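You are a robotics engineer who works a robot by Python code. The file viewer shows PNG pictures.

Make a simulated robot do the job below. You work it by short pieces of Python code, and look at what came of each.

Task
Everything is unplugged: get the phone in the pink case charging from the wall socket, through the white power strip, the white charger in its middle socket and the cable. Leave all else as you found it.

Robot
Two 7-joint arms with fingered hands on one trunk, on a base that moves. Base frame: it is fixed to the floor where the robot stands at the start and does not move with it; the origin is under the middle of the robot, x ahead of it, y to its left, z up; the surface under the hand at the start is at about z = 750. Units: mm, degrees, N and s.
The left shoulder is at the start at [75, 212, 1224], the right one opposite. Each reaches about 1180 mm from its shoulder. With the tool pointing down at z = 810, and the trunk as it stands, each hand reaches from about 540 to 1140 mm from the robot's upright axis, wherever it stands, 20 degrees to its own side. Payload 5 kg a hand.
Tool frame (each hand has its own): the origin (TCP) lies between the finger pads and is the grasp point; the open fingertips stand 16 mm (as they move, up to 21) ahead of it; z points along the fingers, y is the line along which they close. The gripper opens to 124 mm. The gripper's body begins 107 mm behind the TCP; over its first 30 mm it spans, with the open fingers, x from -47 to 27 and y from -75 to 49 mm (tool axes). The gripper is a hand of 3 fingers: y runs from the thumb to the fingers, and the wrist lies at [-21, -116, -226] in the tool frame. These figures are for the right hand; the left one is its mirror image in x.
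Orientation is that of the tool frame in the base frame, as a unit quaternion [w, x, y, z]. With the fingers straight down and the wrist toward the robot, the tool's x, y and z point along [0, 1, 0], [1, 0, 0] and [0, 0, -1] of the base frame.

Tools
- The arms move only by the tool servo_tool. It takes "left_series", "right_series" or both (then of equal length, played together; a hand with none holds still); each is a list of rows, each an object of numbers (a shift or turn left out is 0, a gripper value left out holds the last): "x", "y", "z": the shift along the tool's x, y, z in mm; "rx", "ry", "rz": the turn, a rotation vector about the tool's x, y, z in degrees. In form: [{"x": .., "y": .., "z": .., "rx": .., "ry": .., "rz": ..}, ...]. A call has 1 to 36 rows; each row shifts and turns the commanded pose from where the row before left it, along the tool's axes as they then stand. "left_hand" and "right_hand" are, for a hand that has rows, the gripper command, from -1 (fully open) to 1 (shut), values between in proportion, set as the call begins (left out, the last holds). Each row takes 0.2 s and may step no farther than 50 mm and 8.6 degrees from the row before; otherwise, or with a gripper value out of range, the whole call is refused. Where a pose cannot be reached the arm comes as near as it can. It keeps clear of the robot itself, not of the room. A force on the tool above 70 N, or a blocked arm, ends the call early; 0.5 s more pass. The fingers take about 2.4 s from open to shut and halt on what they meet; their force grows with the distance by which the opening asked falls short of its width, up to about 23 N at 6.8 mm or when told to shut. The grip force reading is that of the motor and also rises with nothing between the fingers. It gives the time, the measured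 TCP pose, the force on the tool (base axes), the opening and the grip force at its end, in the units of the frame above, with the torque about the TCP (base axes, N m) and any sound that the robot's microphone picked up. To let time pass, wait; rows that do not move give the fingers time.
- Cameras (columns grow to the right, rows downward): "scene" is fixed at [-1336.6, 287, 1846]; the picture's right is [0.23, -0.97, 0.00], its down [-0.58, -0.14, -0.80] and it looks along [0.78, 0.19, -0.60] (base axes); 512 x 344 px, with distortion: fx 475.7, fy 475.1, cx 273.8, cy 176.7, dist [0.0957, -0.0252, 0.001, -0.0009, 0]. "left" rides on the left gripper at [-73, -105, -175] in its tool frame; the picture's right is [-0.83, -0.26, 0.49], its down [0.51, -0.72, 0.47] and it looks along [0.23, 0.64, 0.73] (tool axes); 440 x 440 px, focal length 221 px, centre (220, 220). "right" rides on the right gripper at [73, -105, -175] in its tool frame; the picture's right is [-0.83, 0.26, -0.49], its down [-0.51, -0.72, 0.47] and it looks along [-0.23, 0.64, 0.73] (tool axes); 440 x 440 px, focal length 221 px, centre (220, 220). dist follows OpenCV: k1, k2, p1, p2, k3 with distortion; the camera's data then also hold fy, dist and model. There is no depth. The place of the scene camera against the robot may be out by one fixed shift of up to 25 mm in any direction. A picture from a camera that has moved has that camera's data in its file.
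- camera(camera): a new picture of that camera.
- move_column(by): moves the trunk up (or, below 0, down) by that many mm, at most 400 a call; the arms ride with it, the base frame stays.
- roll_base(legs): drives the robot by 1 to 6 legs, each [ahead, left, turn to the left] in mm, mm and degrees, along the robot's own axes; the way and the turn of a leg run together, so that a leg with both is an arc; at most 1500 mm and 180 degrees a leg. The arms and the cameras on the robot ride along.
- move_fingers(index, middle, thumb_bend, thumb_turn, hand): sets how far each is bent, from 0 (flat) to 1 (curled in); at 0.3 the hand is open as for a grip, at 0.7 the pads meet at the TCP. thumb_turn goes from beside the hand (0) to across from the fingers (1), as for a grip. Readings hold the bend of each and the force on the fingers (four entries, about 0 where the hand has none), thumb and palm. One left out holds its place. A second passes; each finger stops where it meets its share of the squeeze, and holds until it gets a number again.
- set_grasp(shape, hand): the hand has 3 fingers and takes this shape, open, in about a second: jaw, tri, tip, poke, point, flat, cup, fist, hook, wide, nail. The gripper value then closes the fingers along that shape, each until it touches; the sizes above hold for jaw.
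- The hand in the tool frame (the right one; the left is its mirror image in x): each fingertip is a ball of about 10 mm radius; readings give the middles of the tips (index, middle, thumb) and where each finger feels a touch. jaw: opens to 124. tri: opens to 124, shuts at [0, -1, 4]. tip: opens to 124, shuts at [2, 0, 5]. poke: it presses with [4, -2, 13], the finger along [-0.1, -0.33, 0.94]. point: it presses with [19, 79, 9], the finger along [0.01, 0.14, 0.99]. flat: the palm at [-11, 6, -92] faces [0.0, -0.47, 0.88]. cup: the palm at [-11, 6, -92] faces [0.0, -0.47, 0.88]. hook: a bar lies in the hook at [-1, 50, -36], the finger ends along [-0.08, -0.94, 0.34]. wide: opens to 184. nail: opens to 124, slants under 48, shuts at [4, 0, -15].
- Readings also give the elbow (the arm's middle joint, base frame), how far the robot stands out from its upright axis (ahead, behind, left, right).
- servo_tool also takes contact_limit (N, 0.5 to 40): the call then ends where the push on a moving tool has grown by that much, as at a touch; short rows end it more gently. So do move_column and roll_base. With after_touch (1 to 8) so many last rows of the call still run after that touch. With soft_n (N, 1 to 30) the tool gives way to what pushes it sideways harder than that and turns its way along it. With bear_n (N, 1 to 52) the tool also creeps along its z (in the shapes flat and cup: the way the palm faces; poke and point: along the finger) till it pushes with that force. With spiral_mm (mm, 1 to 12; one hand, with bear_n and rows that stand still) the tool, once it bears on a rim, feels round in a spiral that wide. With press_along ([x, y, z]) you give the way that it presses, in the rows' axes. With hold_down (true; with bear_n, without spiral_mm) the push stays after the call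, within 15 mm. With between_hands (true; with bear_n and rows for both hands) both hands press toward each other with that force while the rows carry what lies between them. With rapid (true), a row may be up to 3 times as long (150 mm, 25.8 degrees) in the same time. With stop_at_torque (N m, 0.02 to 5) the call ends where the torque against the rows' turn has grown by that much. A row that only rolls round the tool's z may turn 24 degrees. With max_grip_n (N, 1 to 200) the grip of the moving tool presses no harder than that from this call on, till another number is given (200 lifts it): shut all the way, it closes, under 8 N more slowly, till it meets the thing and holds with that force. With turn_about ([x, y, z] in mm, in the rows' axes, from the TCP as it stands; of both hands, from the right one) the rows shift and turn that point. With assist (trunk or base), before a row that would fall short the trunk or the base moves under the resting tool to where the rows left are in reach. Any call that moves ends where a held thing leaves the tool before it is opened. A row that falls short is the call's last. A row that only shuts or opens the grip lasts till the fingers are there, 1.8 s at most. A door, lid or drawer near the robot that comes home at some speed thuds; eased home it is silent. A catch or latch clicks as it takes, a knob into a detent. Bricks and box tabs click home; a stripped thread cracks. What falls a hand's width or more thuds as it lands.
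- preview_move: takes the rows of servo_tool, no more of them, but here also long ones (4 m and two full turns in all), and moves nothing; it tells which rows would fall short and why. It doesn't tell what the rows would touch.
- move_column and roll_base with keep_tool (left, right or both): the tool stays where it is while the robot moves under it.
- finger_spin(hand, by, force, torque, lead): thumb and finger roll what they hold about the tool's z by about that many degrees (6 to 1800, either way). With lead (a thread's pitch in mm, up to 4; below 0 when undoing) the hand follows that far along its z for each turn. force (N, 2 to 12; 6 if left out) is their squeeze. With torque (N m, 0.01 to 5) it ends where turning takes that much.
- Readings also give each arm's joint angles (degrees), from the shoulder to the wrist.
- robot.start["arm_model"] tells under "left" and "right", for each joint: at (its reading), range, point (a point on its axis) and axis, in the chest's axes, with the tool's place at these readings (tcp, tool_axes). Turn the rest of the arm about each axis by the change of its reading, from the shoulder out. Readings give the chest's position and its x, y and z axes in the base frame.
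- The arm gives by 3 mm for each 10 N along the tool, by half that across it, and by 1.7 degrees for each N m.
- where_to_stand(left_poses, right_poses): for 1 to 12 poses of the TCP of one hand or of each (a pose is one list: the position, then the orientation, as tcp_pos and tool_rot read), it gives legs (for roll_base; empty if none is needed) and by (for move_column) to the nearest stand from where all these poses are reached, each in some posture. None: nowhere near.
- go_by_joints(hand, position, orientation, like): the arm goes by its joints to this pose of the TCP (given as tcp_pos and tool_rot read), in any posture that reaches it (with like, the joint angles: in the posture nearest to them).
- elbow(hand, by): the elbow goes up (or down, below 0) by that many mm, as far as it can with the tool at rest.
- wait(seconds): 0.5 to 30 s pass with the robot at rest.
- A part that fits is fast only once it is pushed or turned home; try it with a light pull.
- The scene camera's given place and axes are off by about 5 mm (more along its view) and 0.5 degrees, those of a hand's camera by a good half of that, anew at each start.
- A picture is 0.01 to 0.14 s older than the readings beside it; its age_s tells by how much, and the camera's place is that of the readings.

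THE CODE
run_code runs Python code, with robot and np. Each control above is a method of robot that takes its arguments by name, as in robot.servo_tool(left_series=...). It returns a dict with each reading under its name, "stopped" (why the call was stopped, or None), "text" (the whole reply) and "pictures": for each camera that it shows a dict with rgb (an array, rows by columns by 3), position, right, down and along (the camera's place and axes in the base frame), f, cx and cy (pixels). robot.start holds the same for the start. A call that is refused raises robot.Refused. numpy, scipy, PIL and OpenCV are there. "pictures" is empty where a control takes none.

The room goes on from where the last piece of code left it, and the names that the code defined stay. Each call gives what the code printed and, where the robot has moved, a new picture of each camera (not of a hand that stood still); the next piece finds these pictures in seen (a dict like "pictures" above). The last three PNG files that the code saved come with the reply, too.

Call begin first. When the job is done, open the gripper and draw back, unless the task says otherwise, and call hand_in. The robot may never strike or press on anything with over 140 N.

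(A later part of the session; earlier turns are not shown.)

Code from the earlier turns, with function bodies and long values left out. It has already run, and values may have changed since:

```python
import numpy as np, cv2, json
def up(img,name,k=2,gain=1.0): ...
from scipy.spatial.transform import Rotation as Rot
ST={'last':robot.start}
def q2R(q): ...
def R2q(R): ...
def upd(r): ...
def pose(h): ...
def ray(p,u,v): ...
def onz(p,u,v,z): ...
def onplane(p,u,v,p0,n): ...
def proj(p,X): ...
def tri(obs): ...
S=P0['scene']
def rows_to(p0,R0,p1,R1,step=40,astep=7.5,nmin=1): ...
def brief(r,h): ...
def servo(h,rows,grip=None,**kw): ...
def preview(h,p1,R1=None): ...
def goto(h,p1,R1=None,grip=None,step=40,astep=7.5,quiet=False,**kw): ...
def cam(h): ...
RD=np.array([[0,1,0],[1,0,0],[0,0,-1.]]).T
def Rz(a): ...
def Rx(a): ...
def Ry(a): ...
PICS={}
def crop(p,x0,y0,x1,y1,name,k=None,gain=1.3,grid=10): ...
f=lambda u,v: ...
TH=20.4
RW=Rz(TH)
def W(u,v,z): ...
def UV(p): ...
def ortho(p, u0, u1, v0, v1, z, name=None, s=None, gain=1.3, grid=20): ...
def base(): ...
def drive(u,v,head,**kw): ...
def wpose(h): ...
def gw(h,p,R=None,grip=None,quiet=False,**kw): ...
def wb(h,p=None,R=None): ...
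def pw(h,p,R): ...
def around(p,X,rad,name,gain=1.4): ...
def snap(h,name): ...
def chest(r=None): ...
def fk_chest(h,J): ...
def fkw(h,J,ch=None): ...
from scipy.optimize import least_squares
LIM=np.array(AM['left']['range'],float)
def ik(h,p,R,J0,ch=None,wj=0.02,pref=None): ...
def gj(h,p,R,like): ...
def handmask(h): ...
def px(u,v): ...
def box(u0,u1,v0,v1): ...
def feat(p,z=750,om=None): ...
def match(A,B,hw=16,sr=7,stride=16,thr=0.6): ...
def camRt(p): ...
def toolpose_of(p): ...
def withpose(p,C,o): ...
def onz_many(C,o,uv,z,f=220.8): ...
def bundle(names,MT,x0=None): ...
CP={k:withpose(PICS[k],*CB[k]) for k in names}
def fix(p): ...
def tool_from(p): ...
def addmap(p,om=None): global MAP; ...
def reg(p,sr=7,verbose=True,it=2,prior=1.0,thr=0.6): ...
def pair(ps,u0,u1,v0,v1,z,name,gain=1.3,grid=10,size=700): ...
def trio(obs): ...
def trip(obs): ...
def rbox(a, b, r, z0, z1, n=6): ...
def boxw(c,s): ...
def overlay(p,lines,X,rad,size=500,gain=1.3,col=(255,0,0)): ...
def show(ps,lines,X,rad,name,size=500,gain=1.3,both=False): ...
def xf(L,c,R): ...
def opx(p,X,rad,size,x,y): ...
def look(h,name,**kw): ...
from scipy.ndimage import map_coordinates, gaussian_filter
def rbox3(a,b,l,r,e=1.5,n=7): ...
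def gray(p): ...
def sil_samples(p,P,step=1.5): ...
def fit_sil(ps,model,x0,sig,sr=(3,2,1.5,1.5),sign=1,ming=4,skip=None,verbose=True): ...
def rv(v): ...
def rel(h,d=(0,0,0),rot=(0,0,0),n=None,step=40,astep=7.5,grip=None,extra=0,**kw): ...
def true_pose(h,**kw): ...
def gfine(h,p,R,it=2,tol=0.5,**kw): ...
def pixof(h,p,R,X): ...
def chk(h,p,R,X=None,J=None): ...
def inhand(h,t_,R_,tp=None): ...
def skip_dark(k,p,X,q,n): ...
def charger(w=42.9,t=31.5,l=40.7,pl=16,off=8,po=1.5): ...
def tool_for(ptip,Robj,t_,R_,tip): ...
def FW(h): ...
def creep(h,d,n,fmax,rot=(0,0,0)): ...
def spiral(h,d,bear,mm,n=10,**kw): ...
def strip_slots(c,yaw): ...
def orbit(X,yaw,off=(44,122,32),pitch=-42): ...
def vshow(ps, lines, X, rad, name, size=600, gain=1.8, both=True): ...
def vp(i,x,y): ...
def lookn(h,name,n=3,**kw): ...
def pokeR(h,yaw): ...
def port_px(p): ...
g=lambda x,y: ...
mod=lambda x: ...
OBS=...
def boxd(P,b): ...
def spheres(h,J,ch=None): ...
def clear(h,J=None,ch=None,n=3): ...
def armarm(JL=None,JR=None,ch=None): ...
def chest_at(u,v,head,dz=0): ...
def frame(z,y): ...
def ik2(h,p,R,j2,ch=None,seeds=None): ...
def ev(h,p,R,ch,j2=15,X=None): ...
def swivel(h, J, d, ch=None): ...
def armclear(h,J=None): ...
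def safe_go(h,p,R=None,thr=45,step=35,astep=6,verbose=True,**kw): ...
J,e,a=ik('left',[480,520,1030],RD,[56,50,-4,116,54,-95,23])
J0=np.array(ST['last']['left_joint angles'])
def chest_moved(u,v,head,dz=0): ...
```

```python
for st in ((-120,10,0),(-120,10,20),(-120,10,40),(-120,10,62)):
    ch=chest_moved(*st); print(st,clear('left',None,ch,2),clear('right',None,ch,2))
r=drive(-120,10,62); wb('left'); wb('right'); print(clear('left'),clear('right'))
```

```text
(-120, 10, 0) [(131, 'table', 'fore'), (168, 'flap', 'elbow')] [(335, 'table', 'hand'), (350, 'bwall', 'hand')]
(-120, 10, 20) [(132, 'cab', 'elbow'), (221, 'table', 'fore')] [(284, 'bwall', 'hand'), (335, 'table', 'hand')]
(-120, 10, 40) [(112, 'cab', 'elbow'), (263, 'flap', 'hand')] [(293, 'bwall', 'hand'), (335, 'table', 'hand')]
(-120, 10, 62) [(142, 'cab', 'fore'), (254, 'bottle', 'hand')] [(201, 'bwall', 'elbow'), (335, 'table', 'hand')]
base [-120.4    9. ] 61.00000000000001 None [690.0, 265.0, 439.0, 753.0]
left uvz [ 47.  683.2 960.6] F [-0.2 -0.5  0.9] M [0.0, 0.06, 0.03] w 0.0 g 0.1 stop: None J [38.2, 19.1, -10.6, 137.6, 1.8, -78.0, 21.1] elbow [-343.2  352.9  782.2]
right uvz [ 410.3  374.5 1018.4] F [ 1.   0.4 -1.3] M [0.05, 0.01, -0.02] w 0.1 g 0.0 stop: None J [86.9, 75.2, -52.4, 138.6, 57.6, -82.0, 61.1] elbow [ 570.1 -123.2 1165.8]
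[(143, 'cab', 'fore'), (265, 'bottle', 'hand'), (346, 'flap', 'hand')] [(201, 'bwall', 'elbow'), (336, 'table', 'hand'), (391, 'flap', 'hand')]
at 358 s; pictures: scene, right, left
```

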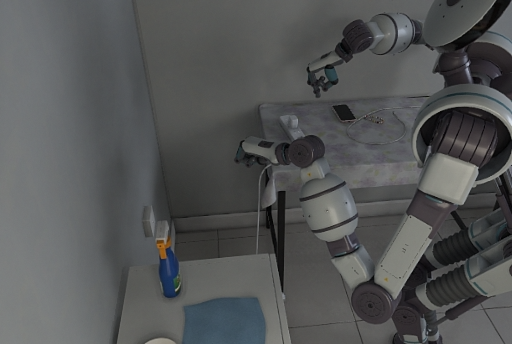

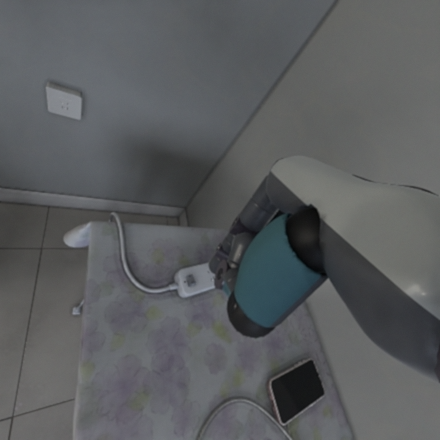

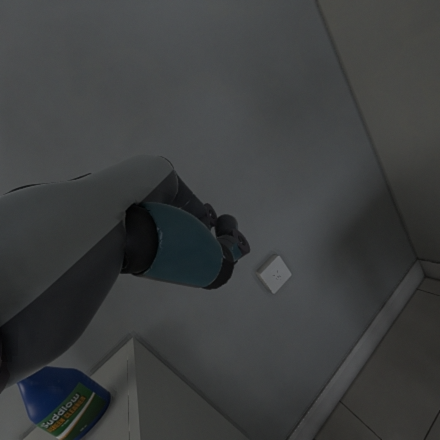

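```python
q=look('right','d0',sr=14,prior=10,it=3)
RGc=frame([0.8,0.0,-0.6],[0,1,0])
ok=safe_go('left',[120,660,850],frame([0.55,0.45,-0.7],[0.3,0.9,0.3]))
if ok: ok=safe_go('left',[150,660,620],RGc)
```

```text
reg: few matches 0
left uvz [118.4 659.6 849.8] F [0.3 0.2 1.3] M [-0.02, -0.0, -0.02] w 0.0 g 0.1 stop: None
    err [-1.6 -0.4 -0.2] [ 0.  -0.   0.1] J [23.6, 12.2, -16.0, 126.9, -17.9, -44.7, 49.9] elbow [-348.5  218.7  751.1]
    clear [(138, 'cab', 'fore'), (217, 'flap', 'hand'), (259, 'table', 'hand')] worst arm 138 arm-arm (299, 'upper', 'upper')
left uvz [153.  660.1 620.3] F [-0.5 -0.4  0.7] M [0.02, -0.01, 0.01] w 0.0 g 0.1 stop: None
    err [3.  0.1 0.3] [-0.1 -0.1  0. ] J [24.8, 14.2, -16.1, 99.9, 12.5, -30.9, 66.0] elbow [-357.5  235.   755.1]
    clear [(60, 'cab', 'fore'), (147, 'flap', 'hand'), (214, 'table', 'hand')] worst arm 61 arm-arm (299, 'upper', 'upper')
at 365 s; pictures: scene, left
```

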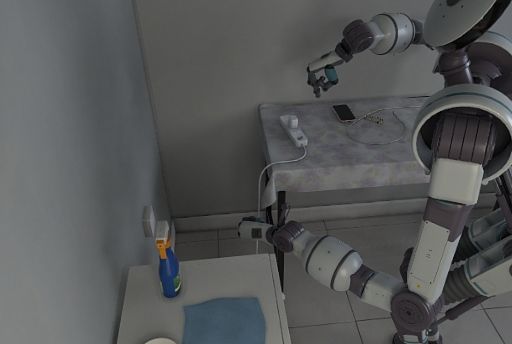

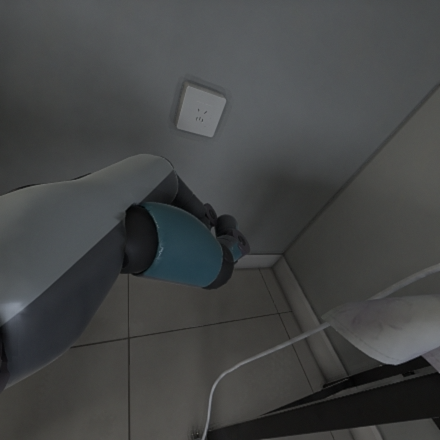

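```python
q=snap('left','d1'); CP['d1']=fix(q)
safe_go('right',[400,400,1080])
ch=chest_moved(-120,9,61,-160); print(clear('left',None,ch),clear('right',None,ch))
safe_go('left',[220,640,520],RGc)
ch=chest_moved(-120,9,61,-160); print(clear('left',None,ch),clear('right',None,ch))
```

```text
right uvz [ 399.1  398.7 1080.2] F [ 0.2 -0.1 -0.4] M [0.03, 0.02, -0.02] w 0.1 g 0.0 stop: None
    err [-0.9 -1.3  0.2] [0. 0. 0.] J [93.4, 68.8, -48.9, 135.9, 63.1, -91.0, 59.9] elbow [ 575.4  -67.8 1159.8]
    clear [(194, 'bwall', 'elbow'), (337, 'table', 'elbow'), (437, 'flap', 'hand')] worst arm 195 arm-arm (299, 'upper', 'upper')
[(60, 'cab', 'fore'), (161, 'flap', 'hand'), (222, 'table', 'cam')] [(177, 'table', 'elbow'), (194, 'bwall', 'elbow'), (292, 'flap', 'hand')]
left uvz [217.9 642.2 522.1] F [ 0.5 -0.6 -0.2] M [-0.01, 0.0, 0.02] w 0.0 g 0.1 stop: None
    err [-2.1  2.2  2.1] [-0.1 -0.1 -0.1] J [28.3, 5.5, -17.7, 82.5, 7.6, -19.3, 63.2] elbow [-280.8  227.5  745.8]
    clear [(79, 'flap', 'hand'), (121, 'cab', 'fore'), (152, 'table', 'cam')] worst arm 76 arm-arm (299, 'upper', 'upper')
[(118, 'flap', 'cam'), (121, 'cab', 'fore'), (159, 'leg', 'hand')] [(177, 'table', 'elbow'), (192, 'bwall', 'elbow'), (293, 'flap', 'hand')]
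at 369 s; pictures: scene, right, left
```

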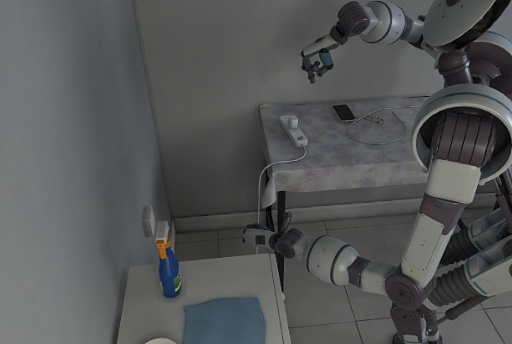

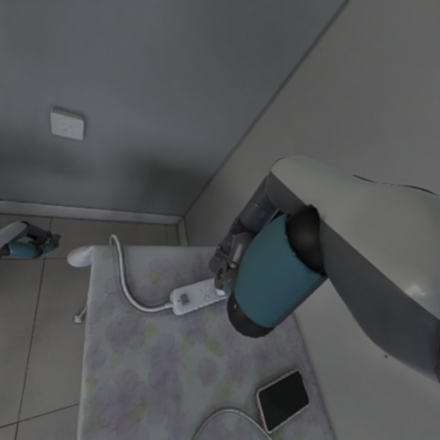

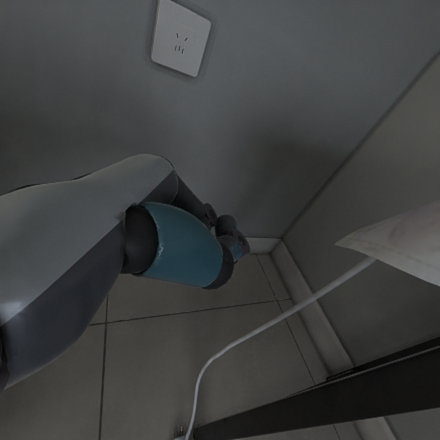

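```python
q=snap('left','d2'); CP['d2']=fix(q)
r=upd(robot.move_column(by=-170)); wb('left'); wb('right'); print(r['trunk travel left (down, up)'],chest()[0],r['stands out'])
r=upd(robot.set_grasp(shape='tri',hand='left'))
r=servo('left',[{}]*5,grip=0.1)
safe_go('left',[230,680,330],RGc)
CP['d3']=fix(snap('left','d3'))
safe_go('left',[250,600,330],RGc)
CP['d4']=fix(snap('left','d4'))
up(np.hstack([CP['d3']['rgb'],CP['d4']['rgb']]),'a.png',2,1.7)
```

```text
left uvz [217.8 640.9 349.3] F [-0.5 -0.6 -0.2] M [-0.01, 0.01, -0.01] w 0.0 g 0.0 stop: None J [32.5, -0.2, -10.5, 84.8, 17.2, -20.1, 44.8] elbow [-248.2  195.6  581.1]
right uvz [400.2 399.6 910.9] F [-0.9 -0.1  0.1] M [0.01, -0.06, 0.0] w 0.1 g 0.1 stop: None J [82.9, 62.0, -25.9, 139.7, 59.8, -101.4, 55.9] elbow [571.6 -32.  919.1]
[-248.0, 315.0] [-102.6   55.8 1073.3] [746.0, 300.0, 278.0, 720.0]
left uvz [232.4 679.  327. ] F [0.5 0.6 0.4] M [0.02, -0.01, 0.03] w 55.2 g 0.0 stop: None
    err [ 2.4 -1.  -3. ] [-0.1 -0.1 -0.2] J [38.3, 1.5, -12.4, 76.2, 20.8, -16.3, 44.6] elbow [-235.2  243.8  583.8]
    clear [(112, 'cab', 'fore'), (128, 'flap', 'cam'), (155, 'leg', 'cam')] worst arm 113 arm-arm (299, 'upper', 'upper')
left uvz [249.5 600.9 332.3] F [-0.1  0.4 -1.1] M [0.0, -0.04, 0.0] w 55.2 g 0.0 stop: None
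    err [-0.5  0.9  2.3] [-0.2 -0.1 -0. ] J [37.2, 11.2, -32.3, 82.9, -26.1, -19.5, 106.1] elbow [-304.   264.2  585.4]
    clear [(119, 'flap', 'cam'), (119, 'leg', 'hand'), (147, 'cab', 'fore')] worst arm 123 arm-arm (299, 'upper', 'upper')
at 379 s; pictures: scene, right, left, a.png
```

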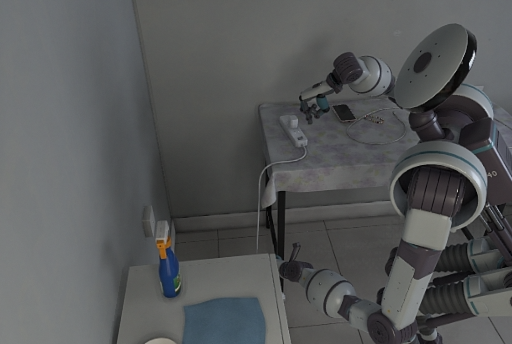

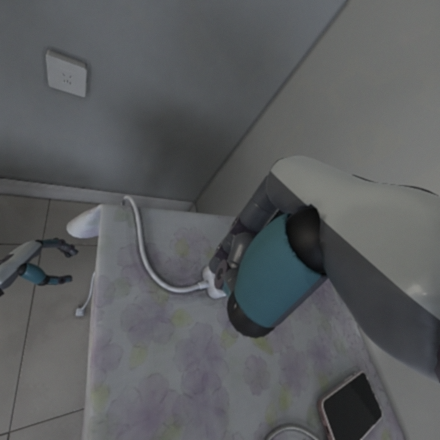

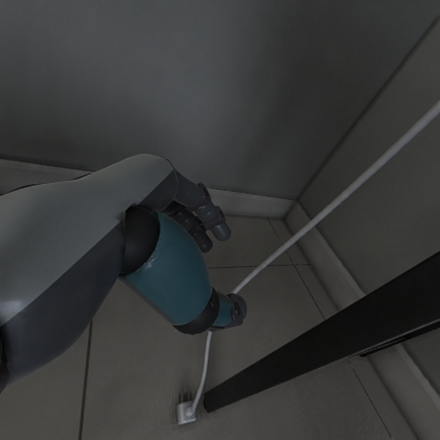

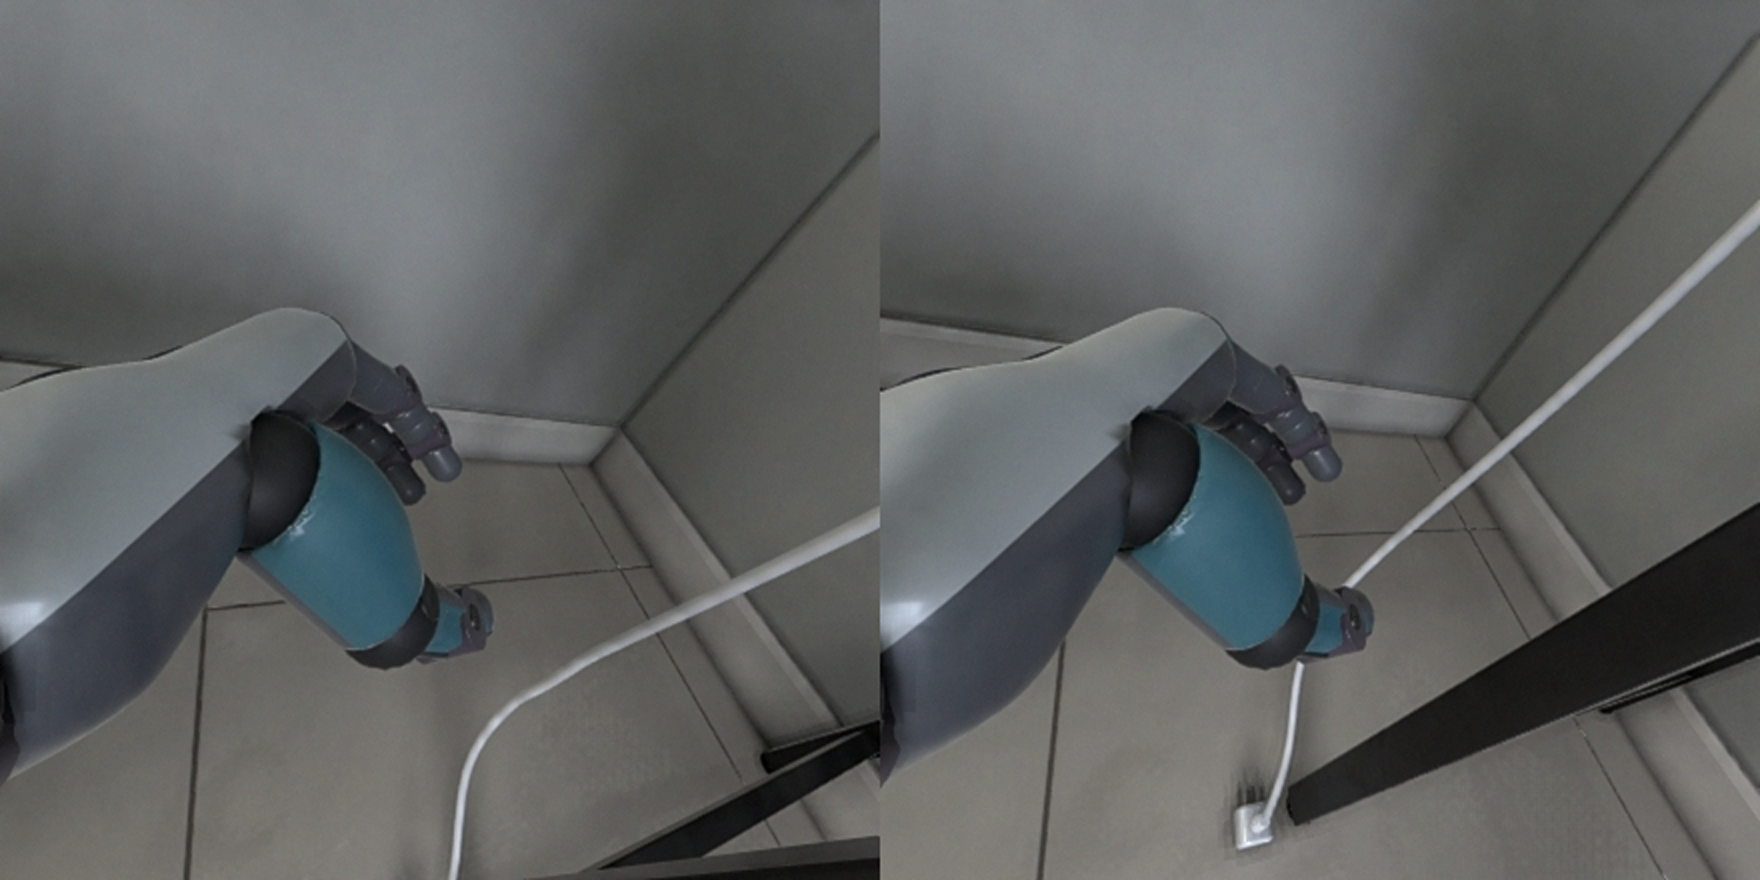

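```python
def curve3(pa,ua,pb,ub):
    ub=np.array(ub,float); t=np.linspace(0,len(ub)-1,600); B=np.c_[np.interp(t,range(len(ub)),ub[:,0]),np.interp(t,range(len(ub)),ub[:,1])]; out=[]
    for a in ua:
        best=min(((tri([(pa,*a),(pb,*b)])) for b in B[::2]),key=lambda z:z[1][0]); out.append((UV(best[0]),best[1][0]))
    return out
h2=lambda L,o=0:[((x-o)/2-.25,y/2-.25) for x,y in L]
c3=h2([(878,520),(800,560),(700,606),(620,644),(560,679),(510,712),(478,750),(462,800),(455,870)])
c4=h2([(1758,214),(1650,319),(1550,408),(1450,494),(1350,583),(1310,630),(1298,680),(1292,730),(1280,780),(1266,815)],880)
for X,e in curve3(CP['d3'],c3,CP['d4'],c4): print(X,e)
print('plug',UV(onz(CP['d4'],*h2([(1252,826)],880)[0],20)),'leg',UV(onz(CP['d4'],*h2([(1295,810)],880)[0],0)))
show([CP['d4']],[],UV(onz(CP['d4'],*h2([(1252,815)],880)[0],20)),60,'a.png',600,gain=2)
```

```text
[347.4 615.5 429. ] 0.0
[343.8 616.3 400.2] 0.1
[341.1 620.2 352.2] 0.3
[338.1 624.  298.6] 0.2
[328.6 623.2 250.1] 0.1
[322.  621.3 195.2] 0.3
[316.4 610.7 147.9] 0.1
[323.  588.6  88.7] 0.1
[310.1 552.1  76.6] 0.0
plug [289.5 514.8  20. ] leg [336.4 516.6   0. ]
at 379 s; pictures: a.png
```

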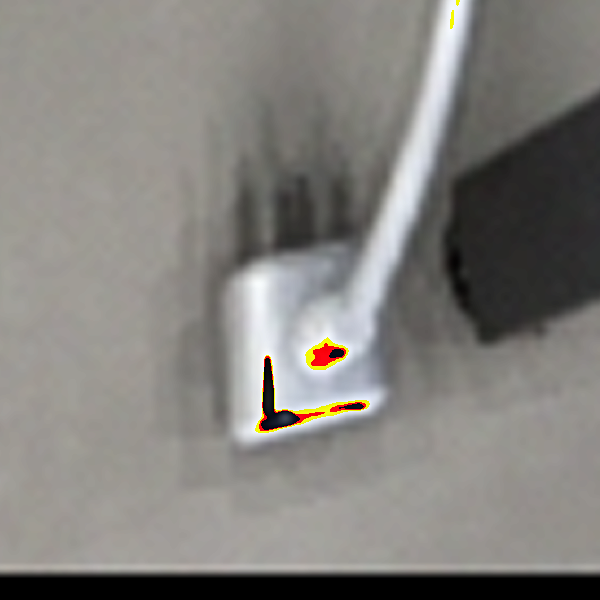

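```python
safe_go('right',[400,400,1000])
r=upd(robot.elbow(hand='right',by=60))
r=upd(robot.move_column(by=-60)); wb('left'); wb('right'); print(clear('right'))
RGc=frame([0.97,0.0,-0.24],[0,1,0]); print(RGc.round(2).tolist())
pc=np.array([335.5,623.5,290])-RGc@np.array([0,0,1.5])
ok=safe_go('left',pc-RGc[:,2]*70,RGc)
CP['d5']=fix(snap('left','d5'))
cordL=[np.array([[347.4,615.5,429],[343.8,616.3,400],[341.1,620.2,352],[337,624,298.6],[329.5,623.2,250],[322,621.3,195],[316.4,610.7,148]])]
show([CP['d5']],cordL,pc,150,'a.png',800,gain=1.7)
```

```text
right uvz [400.9 401.2 999.3] F [ 0.9 -0.2 -0.7] M [0.01, 0.03, 0.01] w 0.1 g 0.1 stop: None
    err [ 0.9  1.2 -0.7] [ 0.2 -0.2 -0.1] J [104.3, 64.2, -36.0, 136.0, 71.3, -103.8, 58.6] elbow [590.  -10.1 996.5]
    clear [(172, 'table', 'elbow'), (175, 'bwall', 'elbow'), (362, 'flap', 'hand')] worst arm 118 arm-arm (299, 'upper', 'upper')
left uvz [250.3 600.3 273.7] F [-0.1  0.1  0.2] M [-0.01, 0.0, -0.03] w 55.2 g 0.0 stop: None J [38.4, 11.6, -32.0, 85.3, -26.4, -19.9, 105.7] elbow [-306.2  267.6  523.3]
right uvz [400.8 399.3 942.7] F [-1.3  0.9 -0.5] M [-0.02, -0.02, 0.03] w 0.1 g 0.0 stop: None J [103.5, 62.2, -29.3, 137.7, 72.0, -108.1, 58.5] elbow [599.3  11.1 915.2]
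[(90, 'table', 'elbow'), (171, 'bwall', 'elbow'), (310, 'flap', 'hand')]
[[-0.24, 0.0, 0.97], [0.0, 1.0, 0.0], [-0.97, 0.0, -0.24]]
left uvz [266.3 622.7 306.3] F [-0.2  0.2  0.5] M [0.01, -0.0, 0.01] w 55.2 g 0.0 stop: None
    err [ 0.2 -0.8 -0.9] [ 0.1 -0.2 -0.1] J [37.3, 3.4, -19.1, 75.2, -26.7, 9.5, 109.2] elbow [-255.6  232.6  516.4]
    clear [(125, 'leg', 'hand'), (142, 'cab', 'fore'), (200, 'flap', 'cam')] worst arm 143 arm-arm (299, 'upper', 'upper')
at 386 s; pictures: scene, right, left, a.png
```

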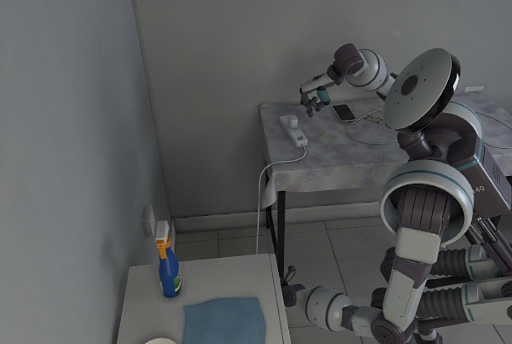

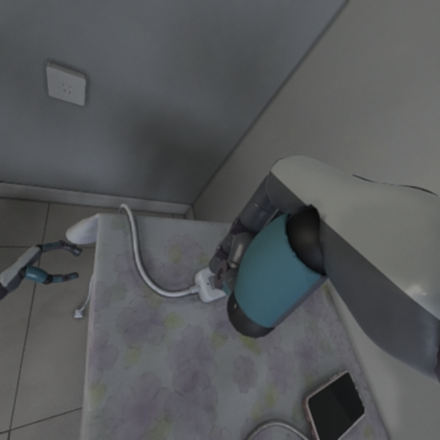

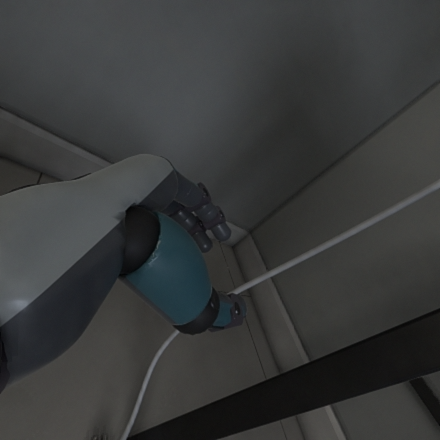

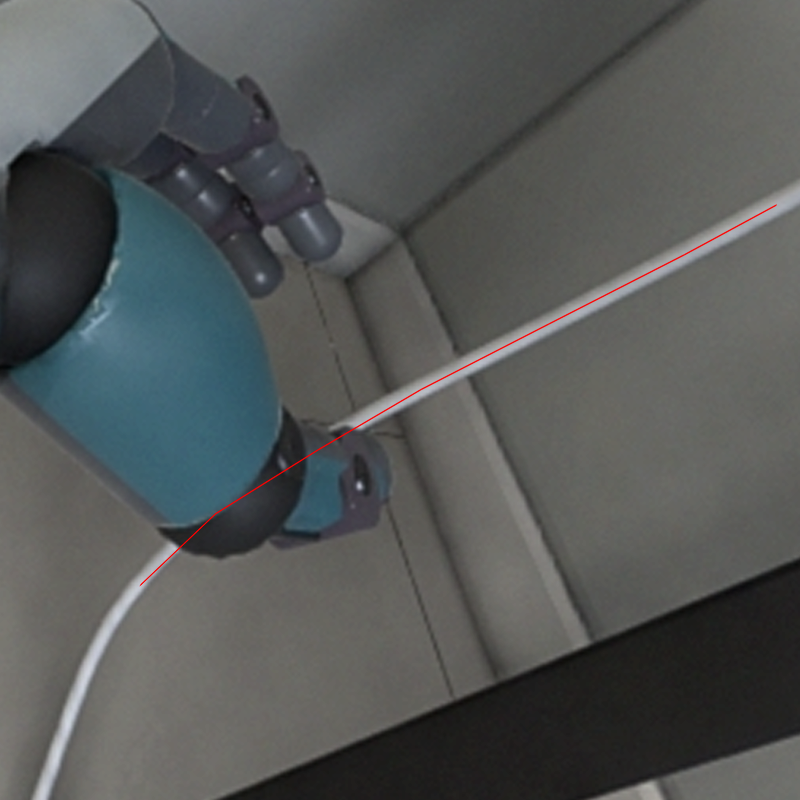

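```python
r=gw('left',pc,RGc,step=12,contact_limit=4)
CP['d6']=fix(snap('left','d6'))
def ridge(p,pts,half=6):
    g=gray(p); out=[]
    for i,q in enumerate(pts):
        d=pts[min(i+1,len(pts)-1)]-pts[max(i-1,0)]; d/=np.linalg.norm(d); n=np.array([d[1],-d[0]]); s=np.arange(-half,half+.01,.25)
        v=map_coordinates(g,[q[1]+s*n[1],q[0]+s*n[0]],order=1); w=np.clip(v-(v.min()+v.max())/2,0,None); out.append(q+n*(w@s)/w.sum())
    return np.array(out)
zs=np.arange(270,380,10.); Lc=np.c_[np.interp(zs,cordL[0][::-1,2],cordL[0][::-1,0]),np.interp(zs,cordL[0][::-1,2],cordL[0][::-1,1]),zs]
planes=[]
for k,sl in (('d3',slice(0,None)),('d4',slice(0,None)),('d5',slice(3,None)),('d6',slice(3,None))):
    p=CP[k]; uv=ridge(p,proj(p,Lc[sl]@RW.T),9); D=np.array([ray(p,*q)[1] for q in uv]); n=np.linalg.svd(D)[2][-1]; planes.append((RW.T@n,UV(p['position'])))
for z in (290,320):
    A=np.array([n[:2] for n,o in planes]); b=np.array([n@o-n[2]*z for n,o in planes]); s=np.linalg.lstsq(A,b,rcond=None)[0]; t,Q=tool_from(CP['d6']); print(z,s,A@s-b,Q.T@(np.r_[s,z]-t))
show([CP['d6']],cordL,pc,80,'a.png',800,gain=1.7)
```

```text
left uvz [331.8 623.9 290.5] F [-0.4 -0.6 -0.1] M [-0.01, -0.03, 0.01] w 55.2 g 0.0 stop: None
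    err [-2.3  0.4  0.1] [ 0.1 -0.2 -0.1] J [54.0, 12.9, -52.3, 64.9, 74.4, 23.1, 33.4] elbow [-251.1  372.2  540.7]
290 [335.1 623.9] [-0.  -0.3 -0.   0.3] [-0.8 -1.8  3.5]
320 [338.2 622. ] [ 0.  -0.4 -0.   0.3] [-30.7  -3.6  -0.7]
at 391 s; pictures: scene, left, a.png
```

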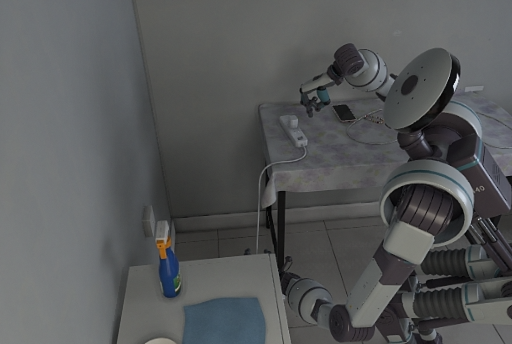

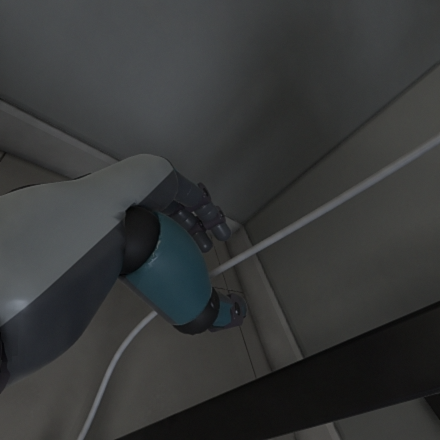

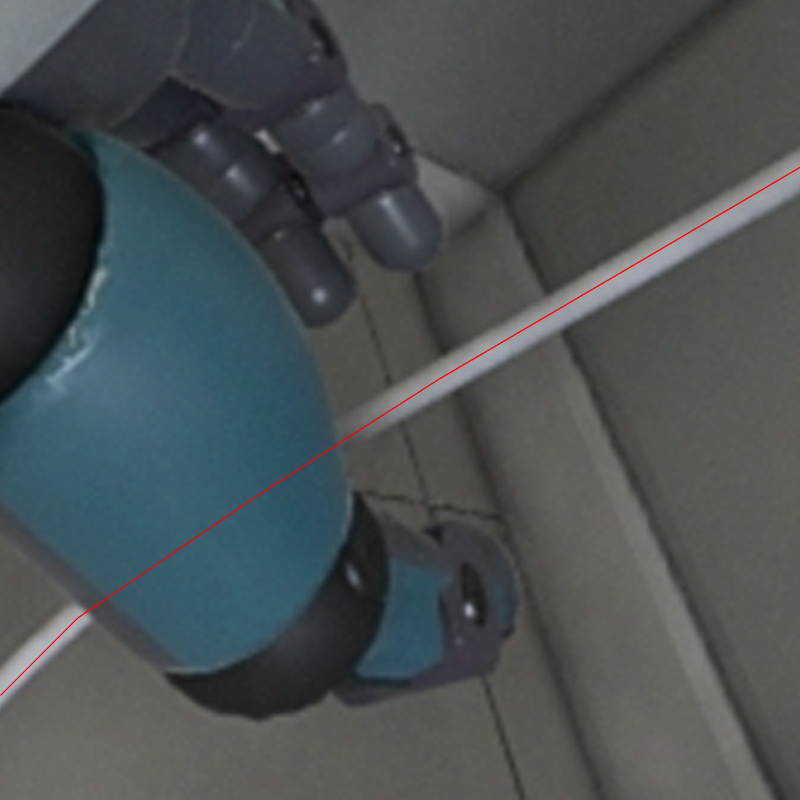

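```python
r=servo('left',[dict(z=2,y=-1),{}])
r=servo('left',[{}]*10,grip=1,max_grip_n=14); wb('left'); print(r['left_fingertips'],r.get('left_touch'),r['left_finger forces'])
r=rel('left',[-25,15,30],step=10,extra=3); wb('left'); print(r['left_fingertips'],r.get('left_touch'),r['left_finger forces'],UV(r['left_mean force']))
```

```text
left uvz [334.1 623.3 288.2] F [ 1.2  0.4 -0.2] M [0.03, -0.0, 0.0] w 0.0 g 14.3 stop: None J [54.0, 12.7, -52.4, 64.7, 74.2, 23.2, 33.6] elbow [-248.8  371.8  542.7]
[[-14.0, 7.1, 5.1], [13.2, 4.4, 6.2], [-0.4, -14.9, 4.0]] None [0.0, 0.0, 0.1, 0.0, 0.0, 0.1]
left uvz [309.6 638.5 320. ] F [ 0.5  0.  -0.6] M [-0.0, 0.02, 0.02] w 0.0 g 13.8 stop: None J [51.0, 15.6, -47.2, 72.5, 79.2, 18.5, 26.1] elbow [-284.8  360.8  539.5]
[[-12.7, 7.9, 4.5], [13.2, 4.4, 6.2], [-0.4, -14.9, 4.0]] None [0.0, 0.0, 0.0, 0.0, 0.1, 0.0] [ 0.   0.2 -0.5]
at 397 s; pictures: scene, left
```

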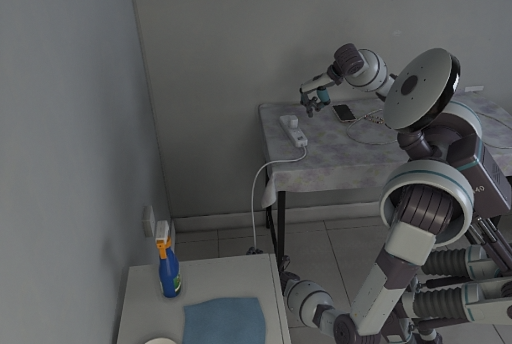

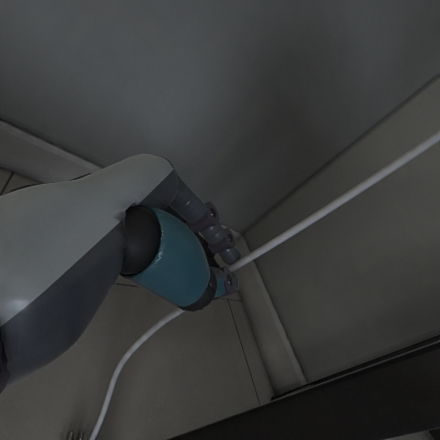

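```python
r=rel('left',[-30,50,120],step=12,extra=6); wb('left'); print(r['left_fingertips'],r['left_finger forces'],UV(r['left_mean force']),clear('left'))
CP['d7']=fix(snap('left','d7')); CP['d7r']=fix(snap('right','d7r'))
up(np.hstack([CP['d7']['rgb'],CP['d7r']['rgb']]),'a.png',2,1.6)
```

```text
left uvz [278.  688.2 439.2] F [-0.4 -0.4 -1.2] M [0.04, 0.01, -0.04] w 0.0 g 14.0 stop: None J [53.5, 25.8, -46.9, 90.4, 125.1, 18.6, -13.2] elbow [-348.3  414.6  571.7]
[[-12.7, 7.9, 4.5], [13.2, 4.4, 6.2], [-0.4, -14.9, 4.0]] [0.1, 0.1, 0.0, 0.0, 0.0, 0.0] [ 0.   0.2 -0.9] [(39, 'cab', 'fore'), (102, 'flap', 'cam'), (141, 'leg', 'hand')]
at 402 s; pictures: scene, left, a.png
```

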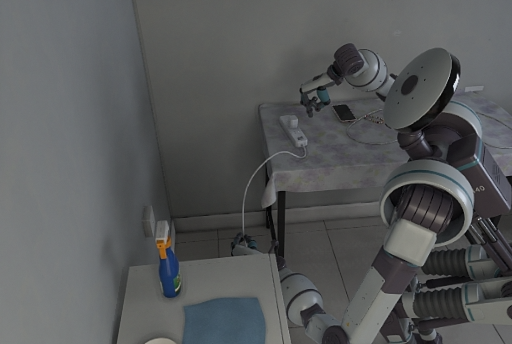

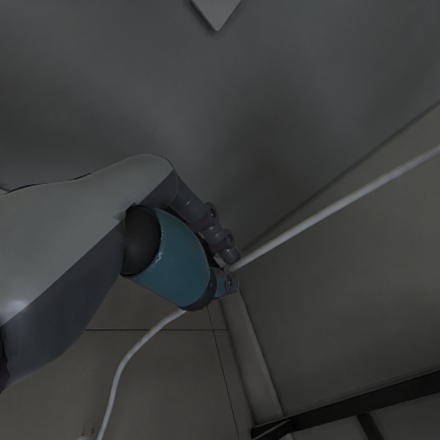

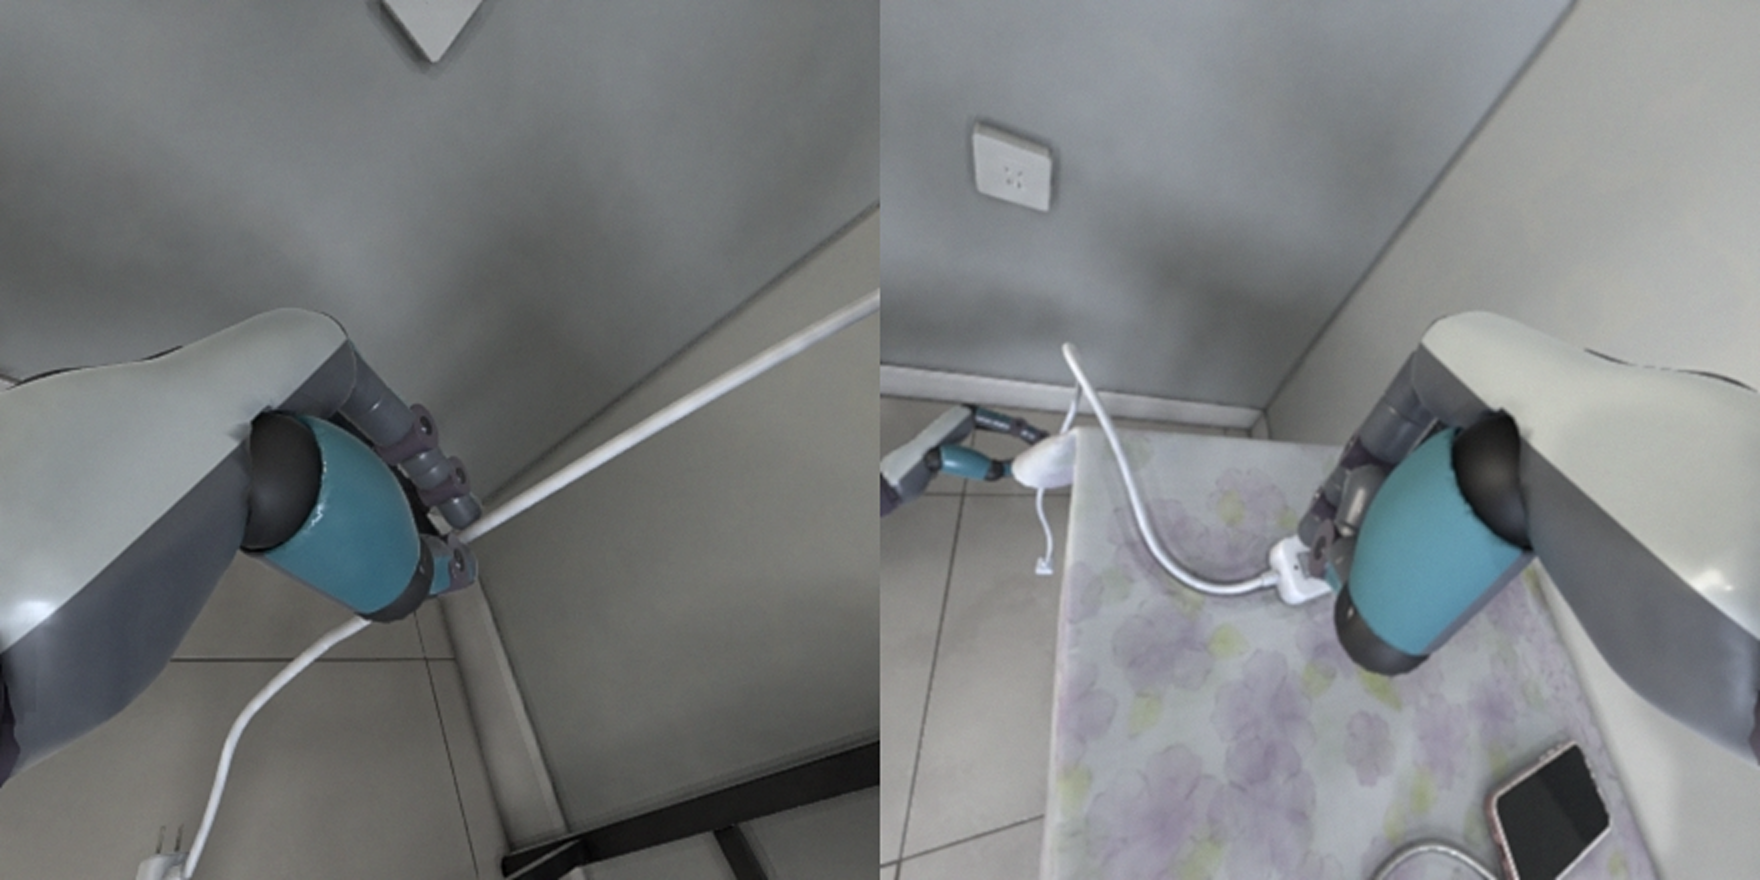

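```python
J=np.array(ST['last']['left_joint angles'])
for d in (-30,-60): K=swivel('left',J,d); print(d,K,fkw('left',K)[2][3],clear('left',K,n=1))
r=upd(robot.elbow(hand='left',by=-55)); wb('left'); print(clear('left'))
ok=safe_go('left',[280,760,470],Rz(15)@frame([0.93,0.0,-0.37],[0,1,0]),step=15,astep=3)
if ok:
    r=upd(robot.move_column(by=130)); wb('left'); print(clear('left'),clear('right'))
```

```text
-30 [ 46.7  18.4 -33.9  90.4 143.4  10.9 -42. ] [-322.5  351.7  541.8] [(68, 'cab', 'fore')]
-60 [ 43.7  13.6 -27.6  90.3 163.9   8.4 -68.5] [-301.8  316.2  530. ] [(88, 'cab', 'fore')]
left uvz [278.1 688.2 439. ] F [-0.4 -0.2 -0.6] M [0.02, -0.02, 0.0] w 0.0 g 14.0 stop: None J [46.0, 17.5, -32.6, 90.7, 147.4, 10.7, -47.2] elbow [-323.1  342.5  538.3]
[(73, 'cab', 'fore'), (102, 'flap', 'cam'), (141, 'leg', 'hand')]
left uvz [282.  761.4 468.7] F [-0.3  0.6 -0.9] M [0.03, 0.04, 0.03] w 0.0 g 14.1 stop: None
    err [ 2.   1.4 -1.3] [-0.3  0.  -0.2] J [51.7, 15.7, -33.7, 92.5, 148.5, 32.7, -49.5] elbow [-284.5  375.7  543.9]
    clear [(43, 'flap', 'cam'), (71, 'cab', 'fore'), (124, 'table', 'cam')] worst arm 67 arm-arm (299, 'upper', 'upper')
left uvz [281.7 762.1 598.2] F [-0.1 -0.2 -1.1] M [0.03, 0.02, 0.01] w 0.0 g 13.9 stop: None J [53.3, 20.7, -43.9, 88.3, 147.2, 36.1, -37.3] elbow [-302.3  415.4  709.6]
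[(41, 'flap', 'cam'), (47, 'cab', 'fore'), (111, 'table', 'cam')] [(190, 'table', 'elbow'), (194, 'bwall', 'elbow'), (428, 'flap', 'hand')]
at 411 s; pictures: scene, right, left
```

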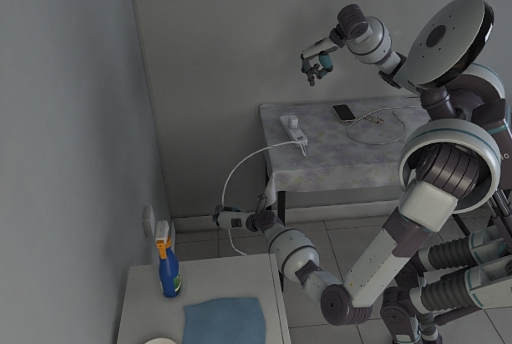

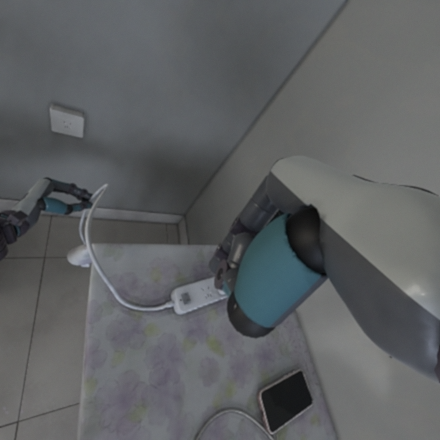

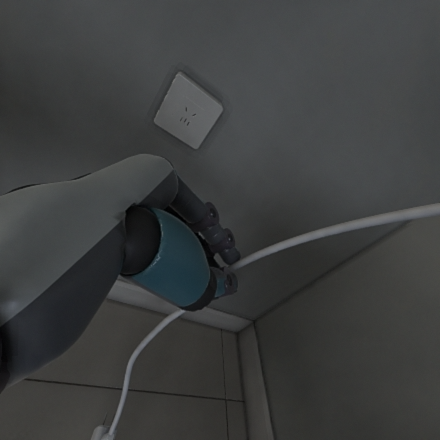

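```python
def simpath(h,targets,J=None,ch=None,n=6,show=True):
    J=np.array(ST['last'][h+'_joint angles'] if J is None else J,float); p0,R0,_=fkw(h,J,ch)
    for p,R in targets:
        rvv=Rot.from_matrix(R@R0.T).as_rotvec(); worst=(999,); em=0
        for t in np.linspace(0,1,n+1)[1:]:
            J,e,a=ik(h,p0+(np.array(p)-p0)*t,Rot.from_rotvec(rvv*t).as_matrix()@R0,J,ch); worst=min(worst,clear(h,J,ch,1)[0]); em=max(em,e,a)
        if show: print(np.array(p),J.round(),'err',round(em,1),'elb',fkw(h,J,ch)[2][3].round(),'worst',worst)
        p0,R0=np.array(p,float),R
    return J
def HS(yaw,pitch,roll=0,h='left'):
    # hand-shake pose: z level at yaw, pitched down, y to the left (left hand) or right (right hand); roll>0 turns the palm down
    s=1 if h=='left' else -1
    return Rz(yaw)@Ry(pitch)@Rx(s*roll)@frame([1,0,0],[0,s,0])
print(np.degrees(Rot.from_matrix(HS(15,21.7)@wpose('left')[1].T).magnitude()))
for R in (HS(35,10,0),HS(35,10,30),HS(35,0,45),HS(45,20,45)):
    simpath('left',[([250,810,720],HS(25,15,15)),([230,850,930],R)]); print(pw('left',[230,850,930],R))
```

```text
0.5519760165915939
[250 810 720] [ 54.  22. -39.  95. 133.  38. -35.] err 0.0 elb [-314.  425.  711.] worst (28, 'cab', 'fore')
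[230 850 930] [ 64.  18. -32. 108. 153.  65. -47.] err 0.0 elb [-253.  479.  743.] worst (13, 'cab', 'fore')
every row is in reach
[250 810 720] [ 54.  22. -39.  95. 133.  38. -35.] err 0.0 elb [-314.  425.  711.] worst (28, 'cab', 'fore')
[230 850 930] [ 64.  26. -38. 106. 137.  49. -51.] err 0.0 elb [-307.  495.  758.] worst (-15, 'cab', 'fore')
every row is in reach
[250 810 720] [ 54.  22. -39.  95. 133.  38. -35.] err 0.0 elb [-314.  425.  711.] worst (28, 'cab', 'fore')
[230 850 930] [ 61.  25. -37.  99. 105.  39. -32.] err 0.0 elb [-309.  480.  746.] worst (-18, 'cab', 'fore')
every row is in reach
[250 810 720] [ 54.  22. -39.  95. 133.  38. -35.] err 0.0 elb [-314.  425.  711.] worst (28, 'cab', 'fore')
[230 850 930] [ 68.  27. -42. 107. 139.  58. -68.] err 0.0 elb [-303.  520.  779.] worst (-17, 'cab', 'fore')
every row is in reach
at 415 s; pictures: scene
```

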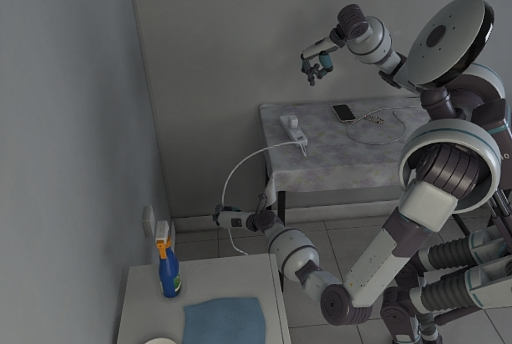

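```python
r=upd(robot.move_column(by=160)); wb('left'); print(clear('left'),clear('right'),r['trunk travel left (down, up)'])
for R in (HS(35,10,30),HS(35,5,45)):
    simpath('left',[([260,800,900],HS(25,15,20)),([240,830,1050],R)])
```

```text
left uvz [280.8 761.8 758.3] F [ 0.6  0.1 -0.4] M [0.02, 0.03, -0.02] w 0.0 g 13.9 stop: None J [46.6, 20.8, -47.1, 83.3, 147.3, 35.2, -33.5] elbow [-302.7  416.2  882.5]
[(54, 'cab', 'fore'), (80, 'flap', 'hand'), (149, 'table', 'hand')] [(212, 'bwall', 'elbow'), (341, 'table', 'elbow'), (579, 'flap', 'hand')] [-478.0, 85.0]
[260 800 900] [ 48.  23. -43.  92. 130.  39. -33.] err 0.0 elb [-315.  433.  892.] worst (55, 'cab', 'fore')
[ 240  830 1050] [ 53.  24. -41. 100. 131.  49. -44.] err 0.0 elb [-307.  470.  919.] worst (65, 'cab', 'fore')
[260 800 900] [ 48.  23. -43.  92. 130.  39. -33.] err 0.0 elb [-315.  433.  892.] worst (55, 'cab', 'fore')
[ 240  830 1050] [ 53.  26. -43.  95. 109.  42. -33.] err 0.0 elb [-318.  470.  920.] worst (63, 'cab', 'fore')
at 418 s; pictures: scene, right, left
```

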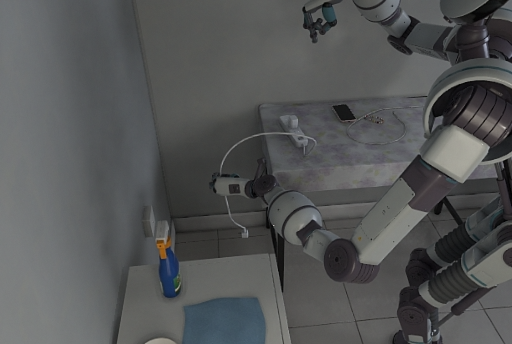

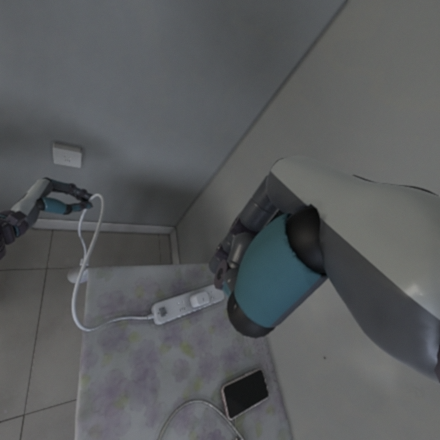

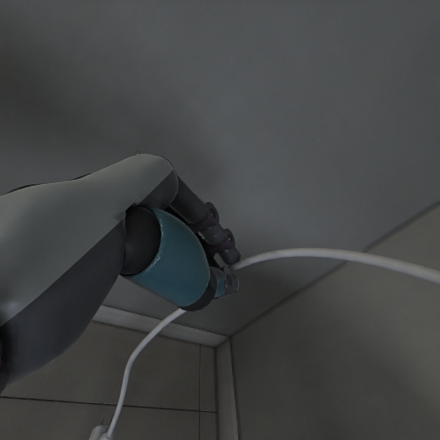

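```python
ok=safe_go('left',[260,820,900],HS(25,15,20),step=15,astep=3)
if ok: ok=safe_go('left',[240,850,1030],HS(35,8,35),step=15,astep=3)
r=upd(robot.wait(seconds=2)); print(UV(r['left_mean force']))
CP['d8']=fix(snap('left','d8')); CP['d8r']=fix(snap('right','d8r')); PICS['s3']=robot.camera(camera='scene')['pictures']['scene']
up(np.hstack([CP['d8']['rgb'],CP['d8r']['rgb']]),'a.png',2,1.6); crop(PICS['s3'],180,20,340,220,'b.png',gain=1.5)
```

```text
left uvz [260.8 819.2 903.5] F [ 0.5  0.2 -1.1] M [0.05, 0.01, 0.01] w 0.0 g 14.4 stop: None
    err [ 0.8 -0.8  3.5] [-0.3 -0.1 -0.3] J [49.1, 22.8, -42.7, 89.3, 131.4, 37.0, -33.4] elbow [-309.5  440.8  897.7]
    clear [(55, 'cab', 'fore'), (158, 'flap', 'fore'), (203, 'table', 'fore')] worst arm 53 arm-arm (299, 'upper', 'upper')
left uvz [ 240.1  847.6 1027.6] F [ 0.2 -0.5 -0.5] M [0.08, 0.0, -0.03] w 0.0 g 14.2 stop: None
    err [ 0.1 -2.4 -2.4] [0.1 0.2 0. ] J [52.6, 23.6, -40.6, 93.6, 120.0, 42.7, -36.7] elbow [-303.7  461.1  914.5]
    clear [(80, 'cab', 'fore'), (214, 'flap', 'fore'), (220, 'lwall', 'hand')] worst arm 58 arm-arm (299, 'upper', 'upper')
[ 0.1 -0.3 -1. ]
b.png origin 180 20 k 5
at 439 s; pictures: scene, left, a.png, b.png
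```

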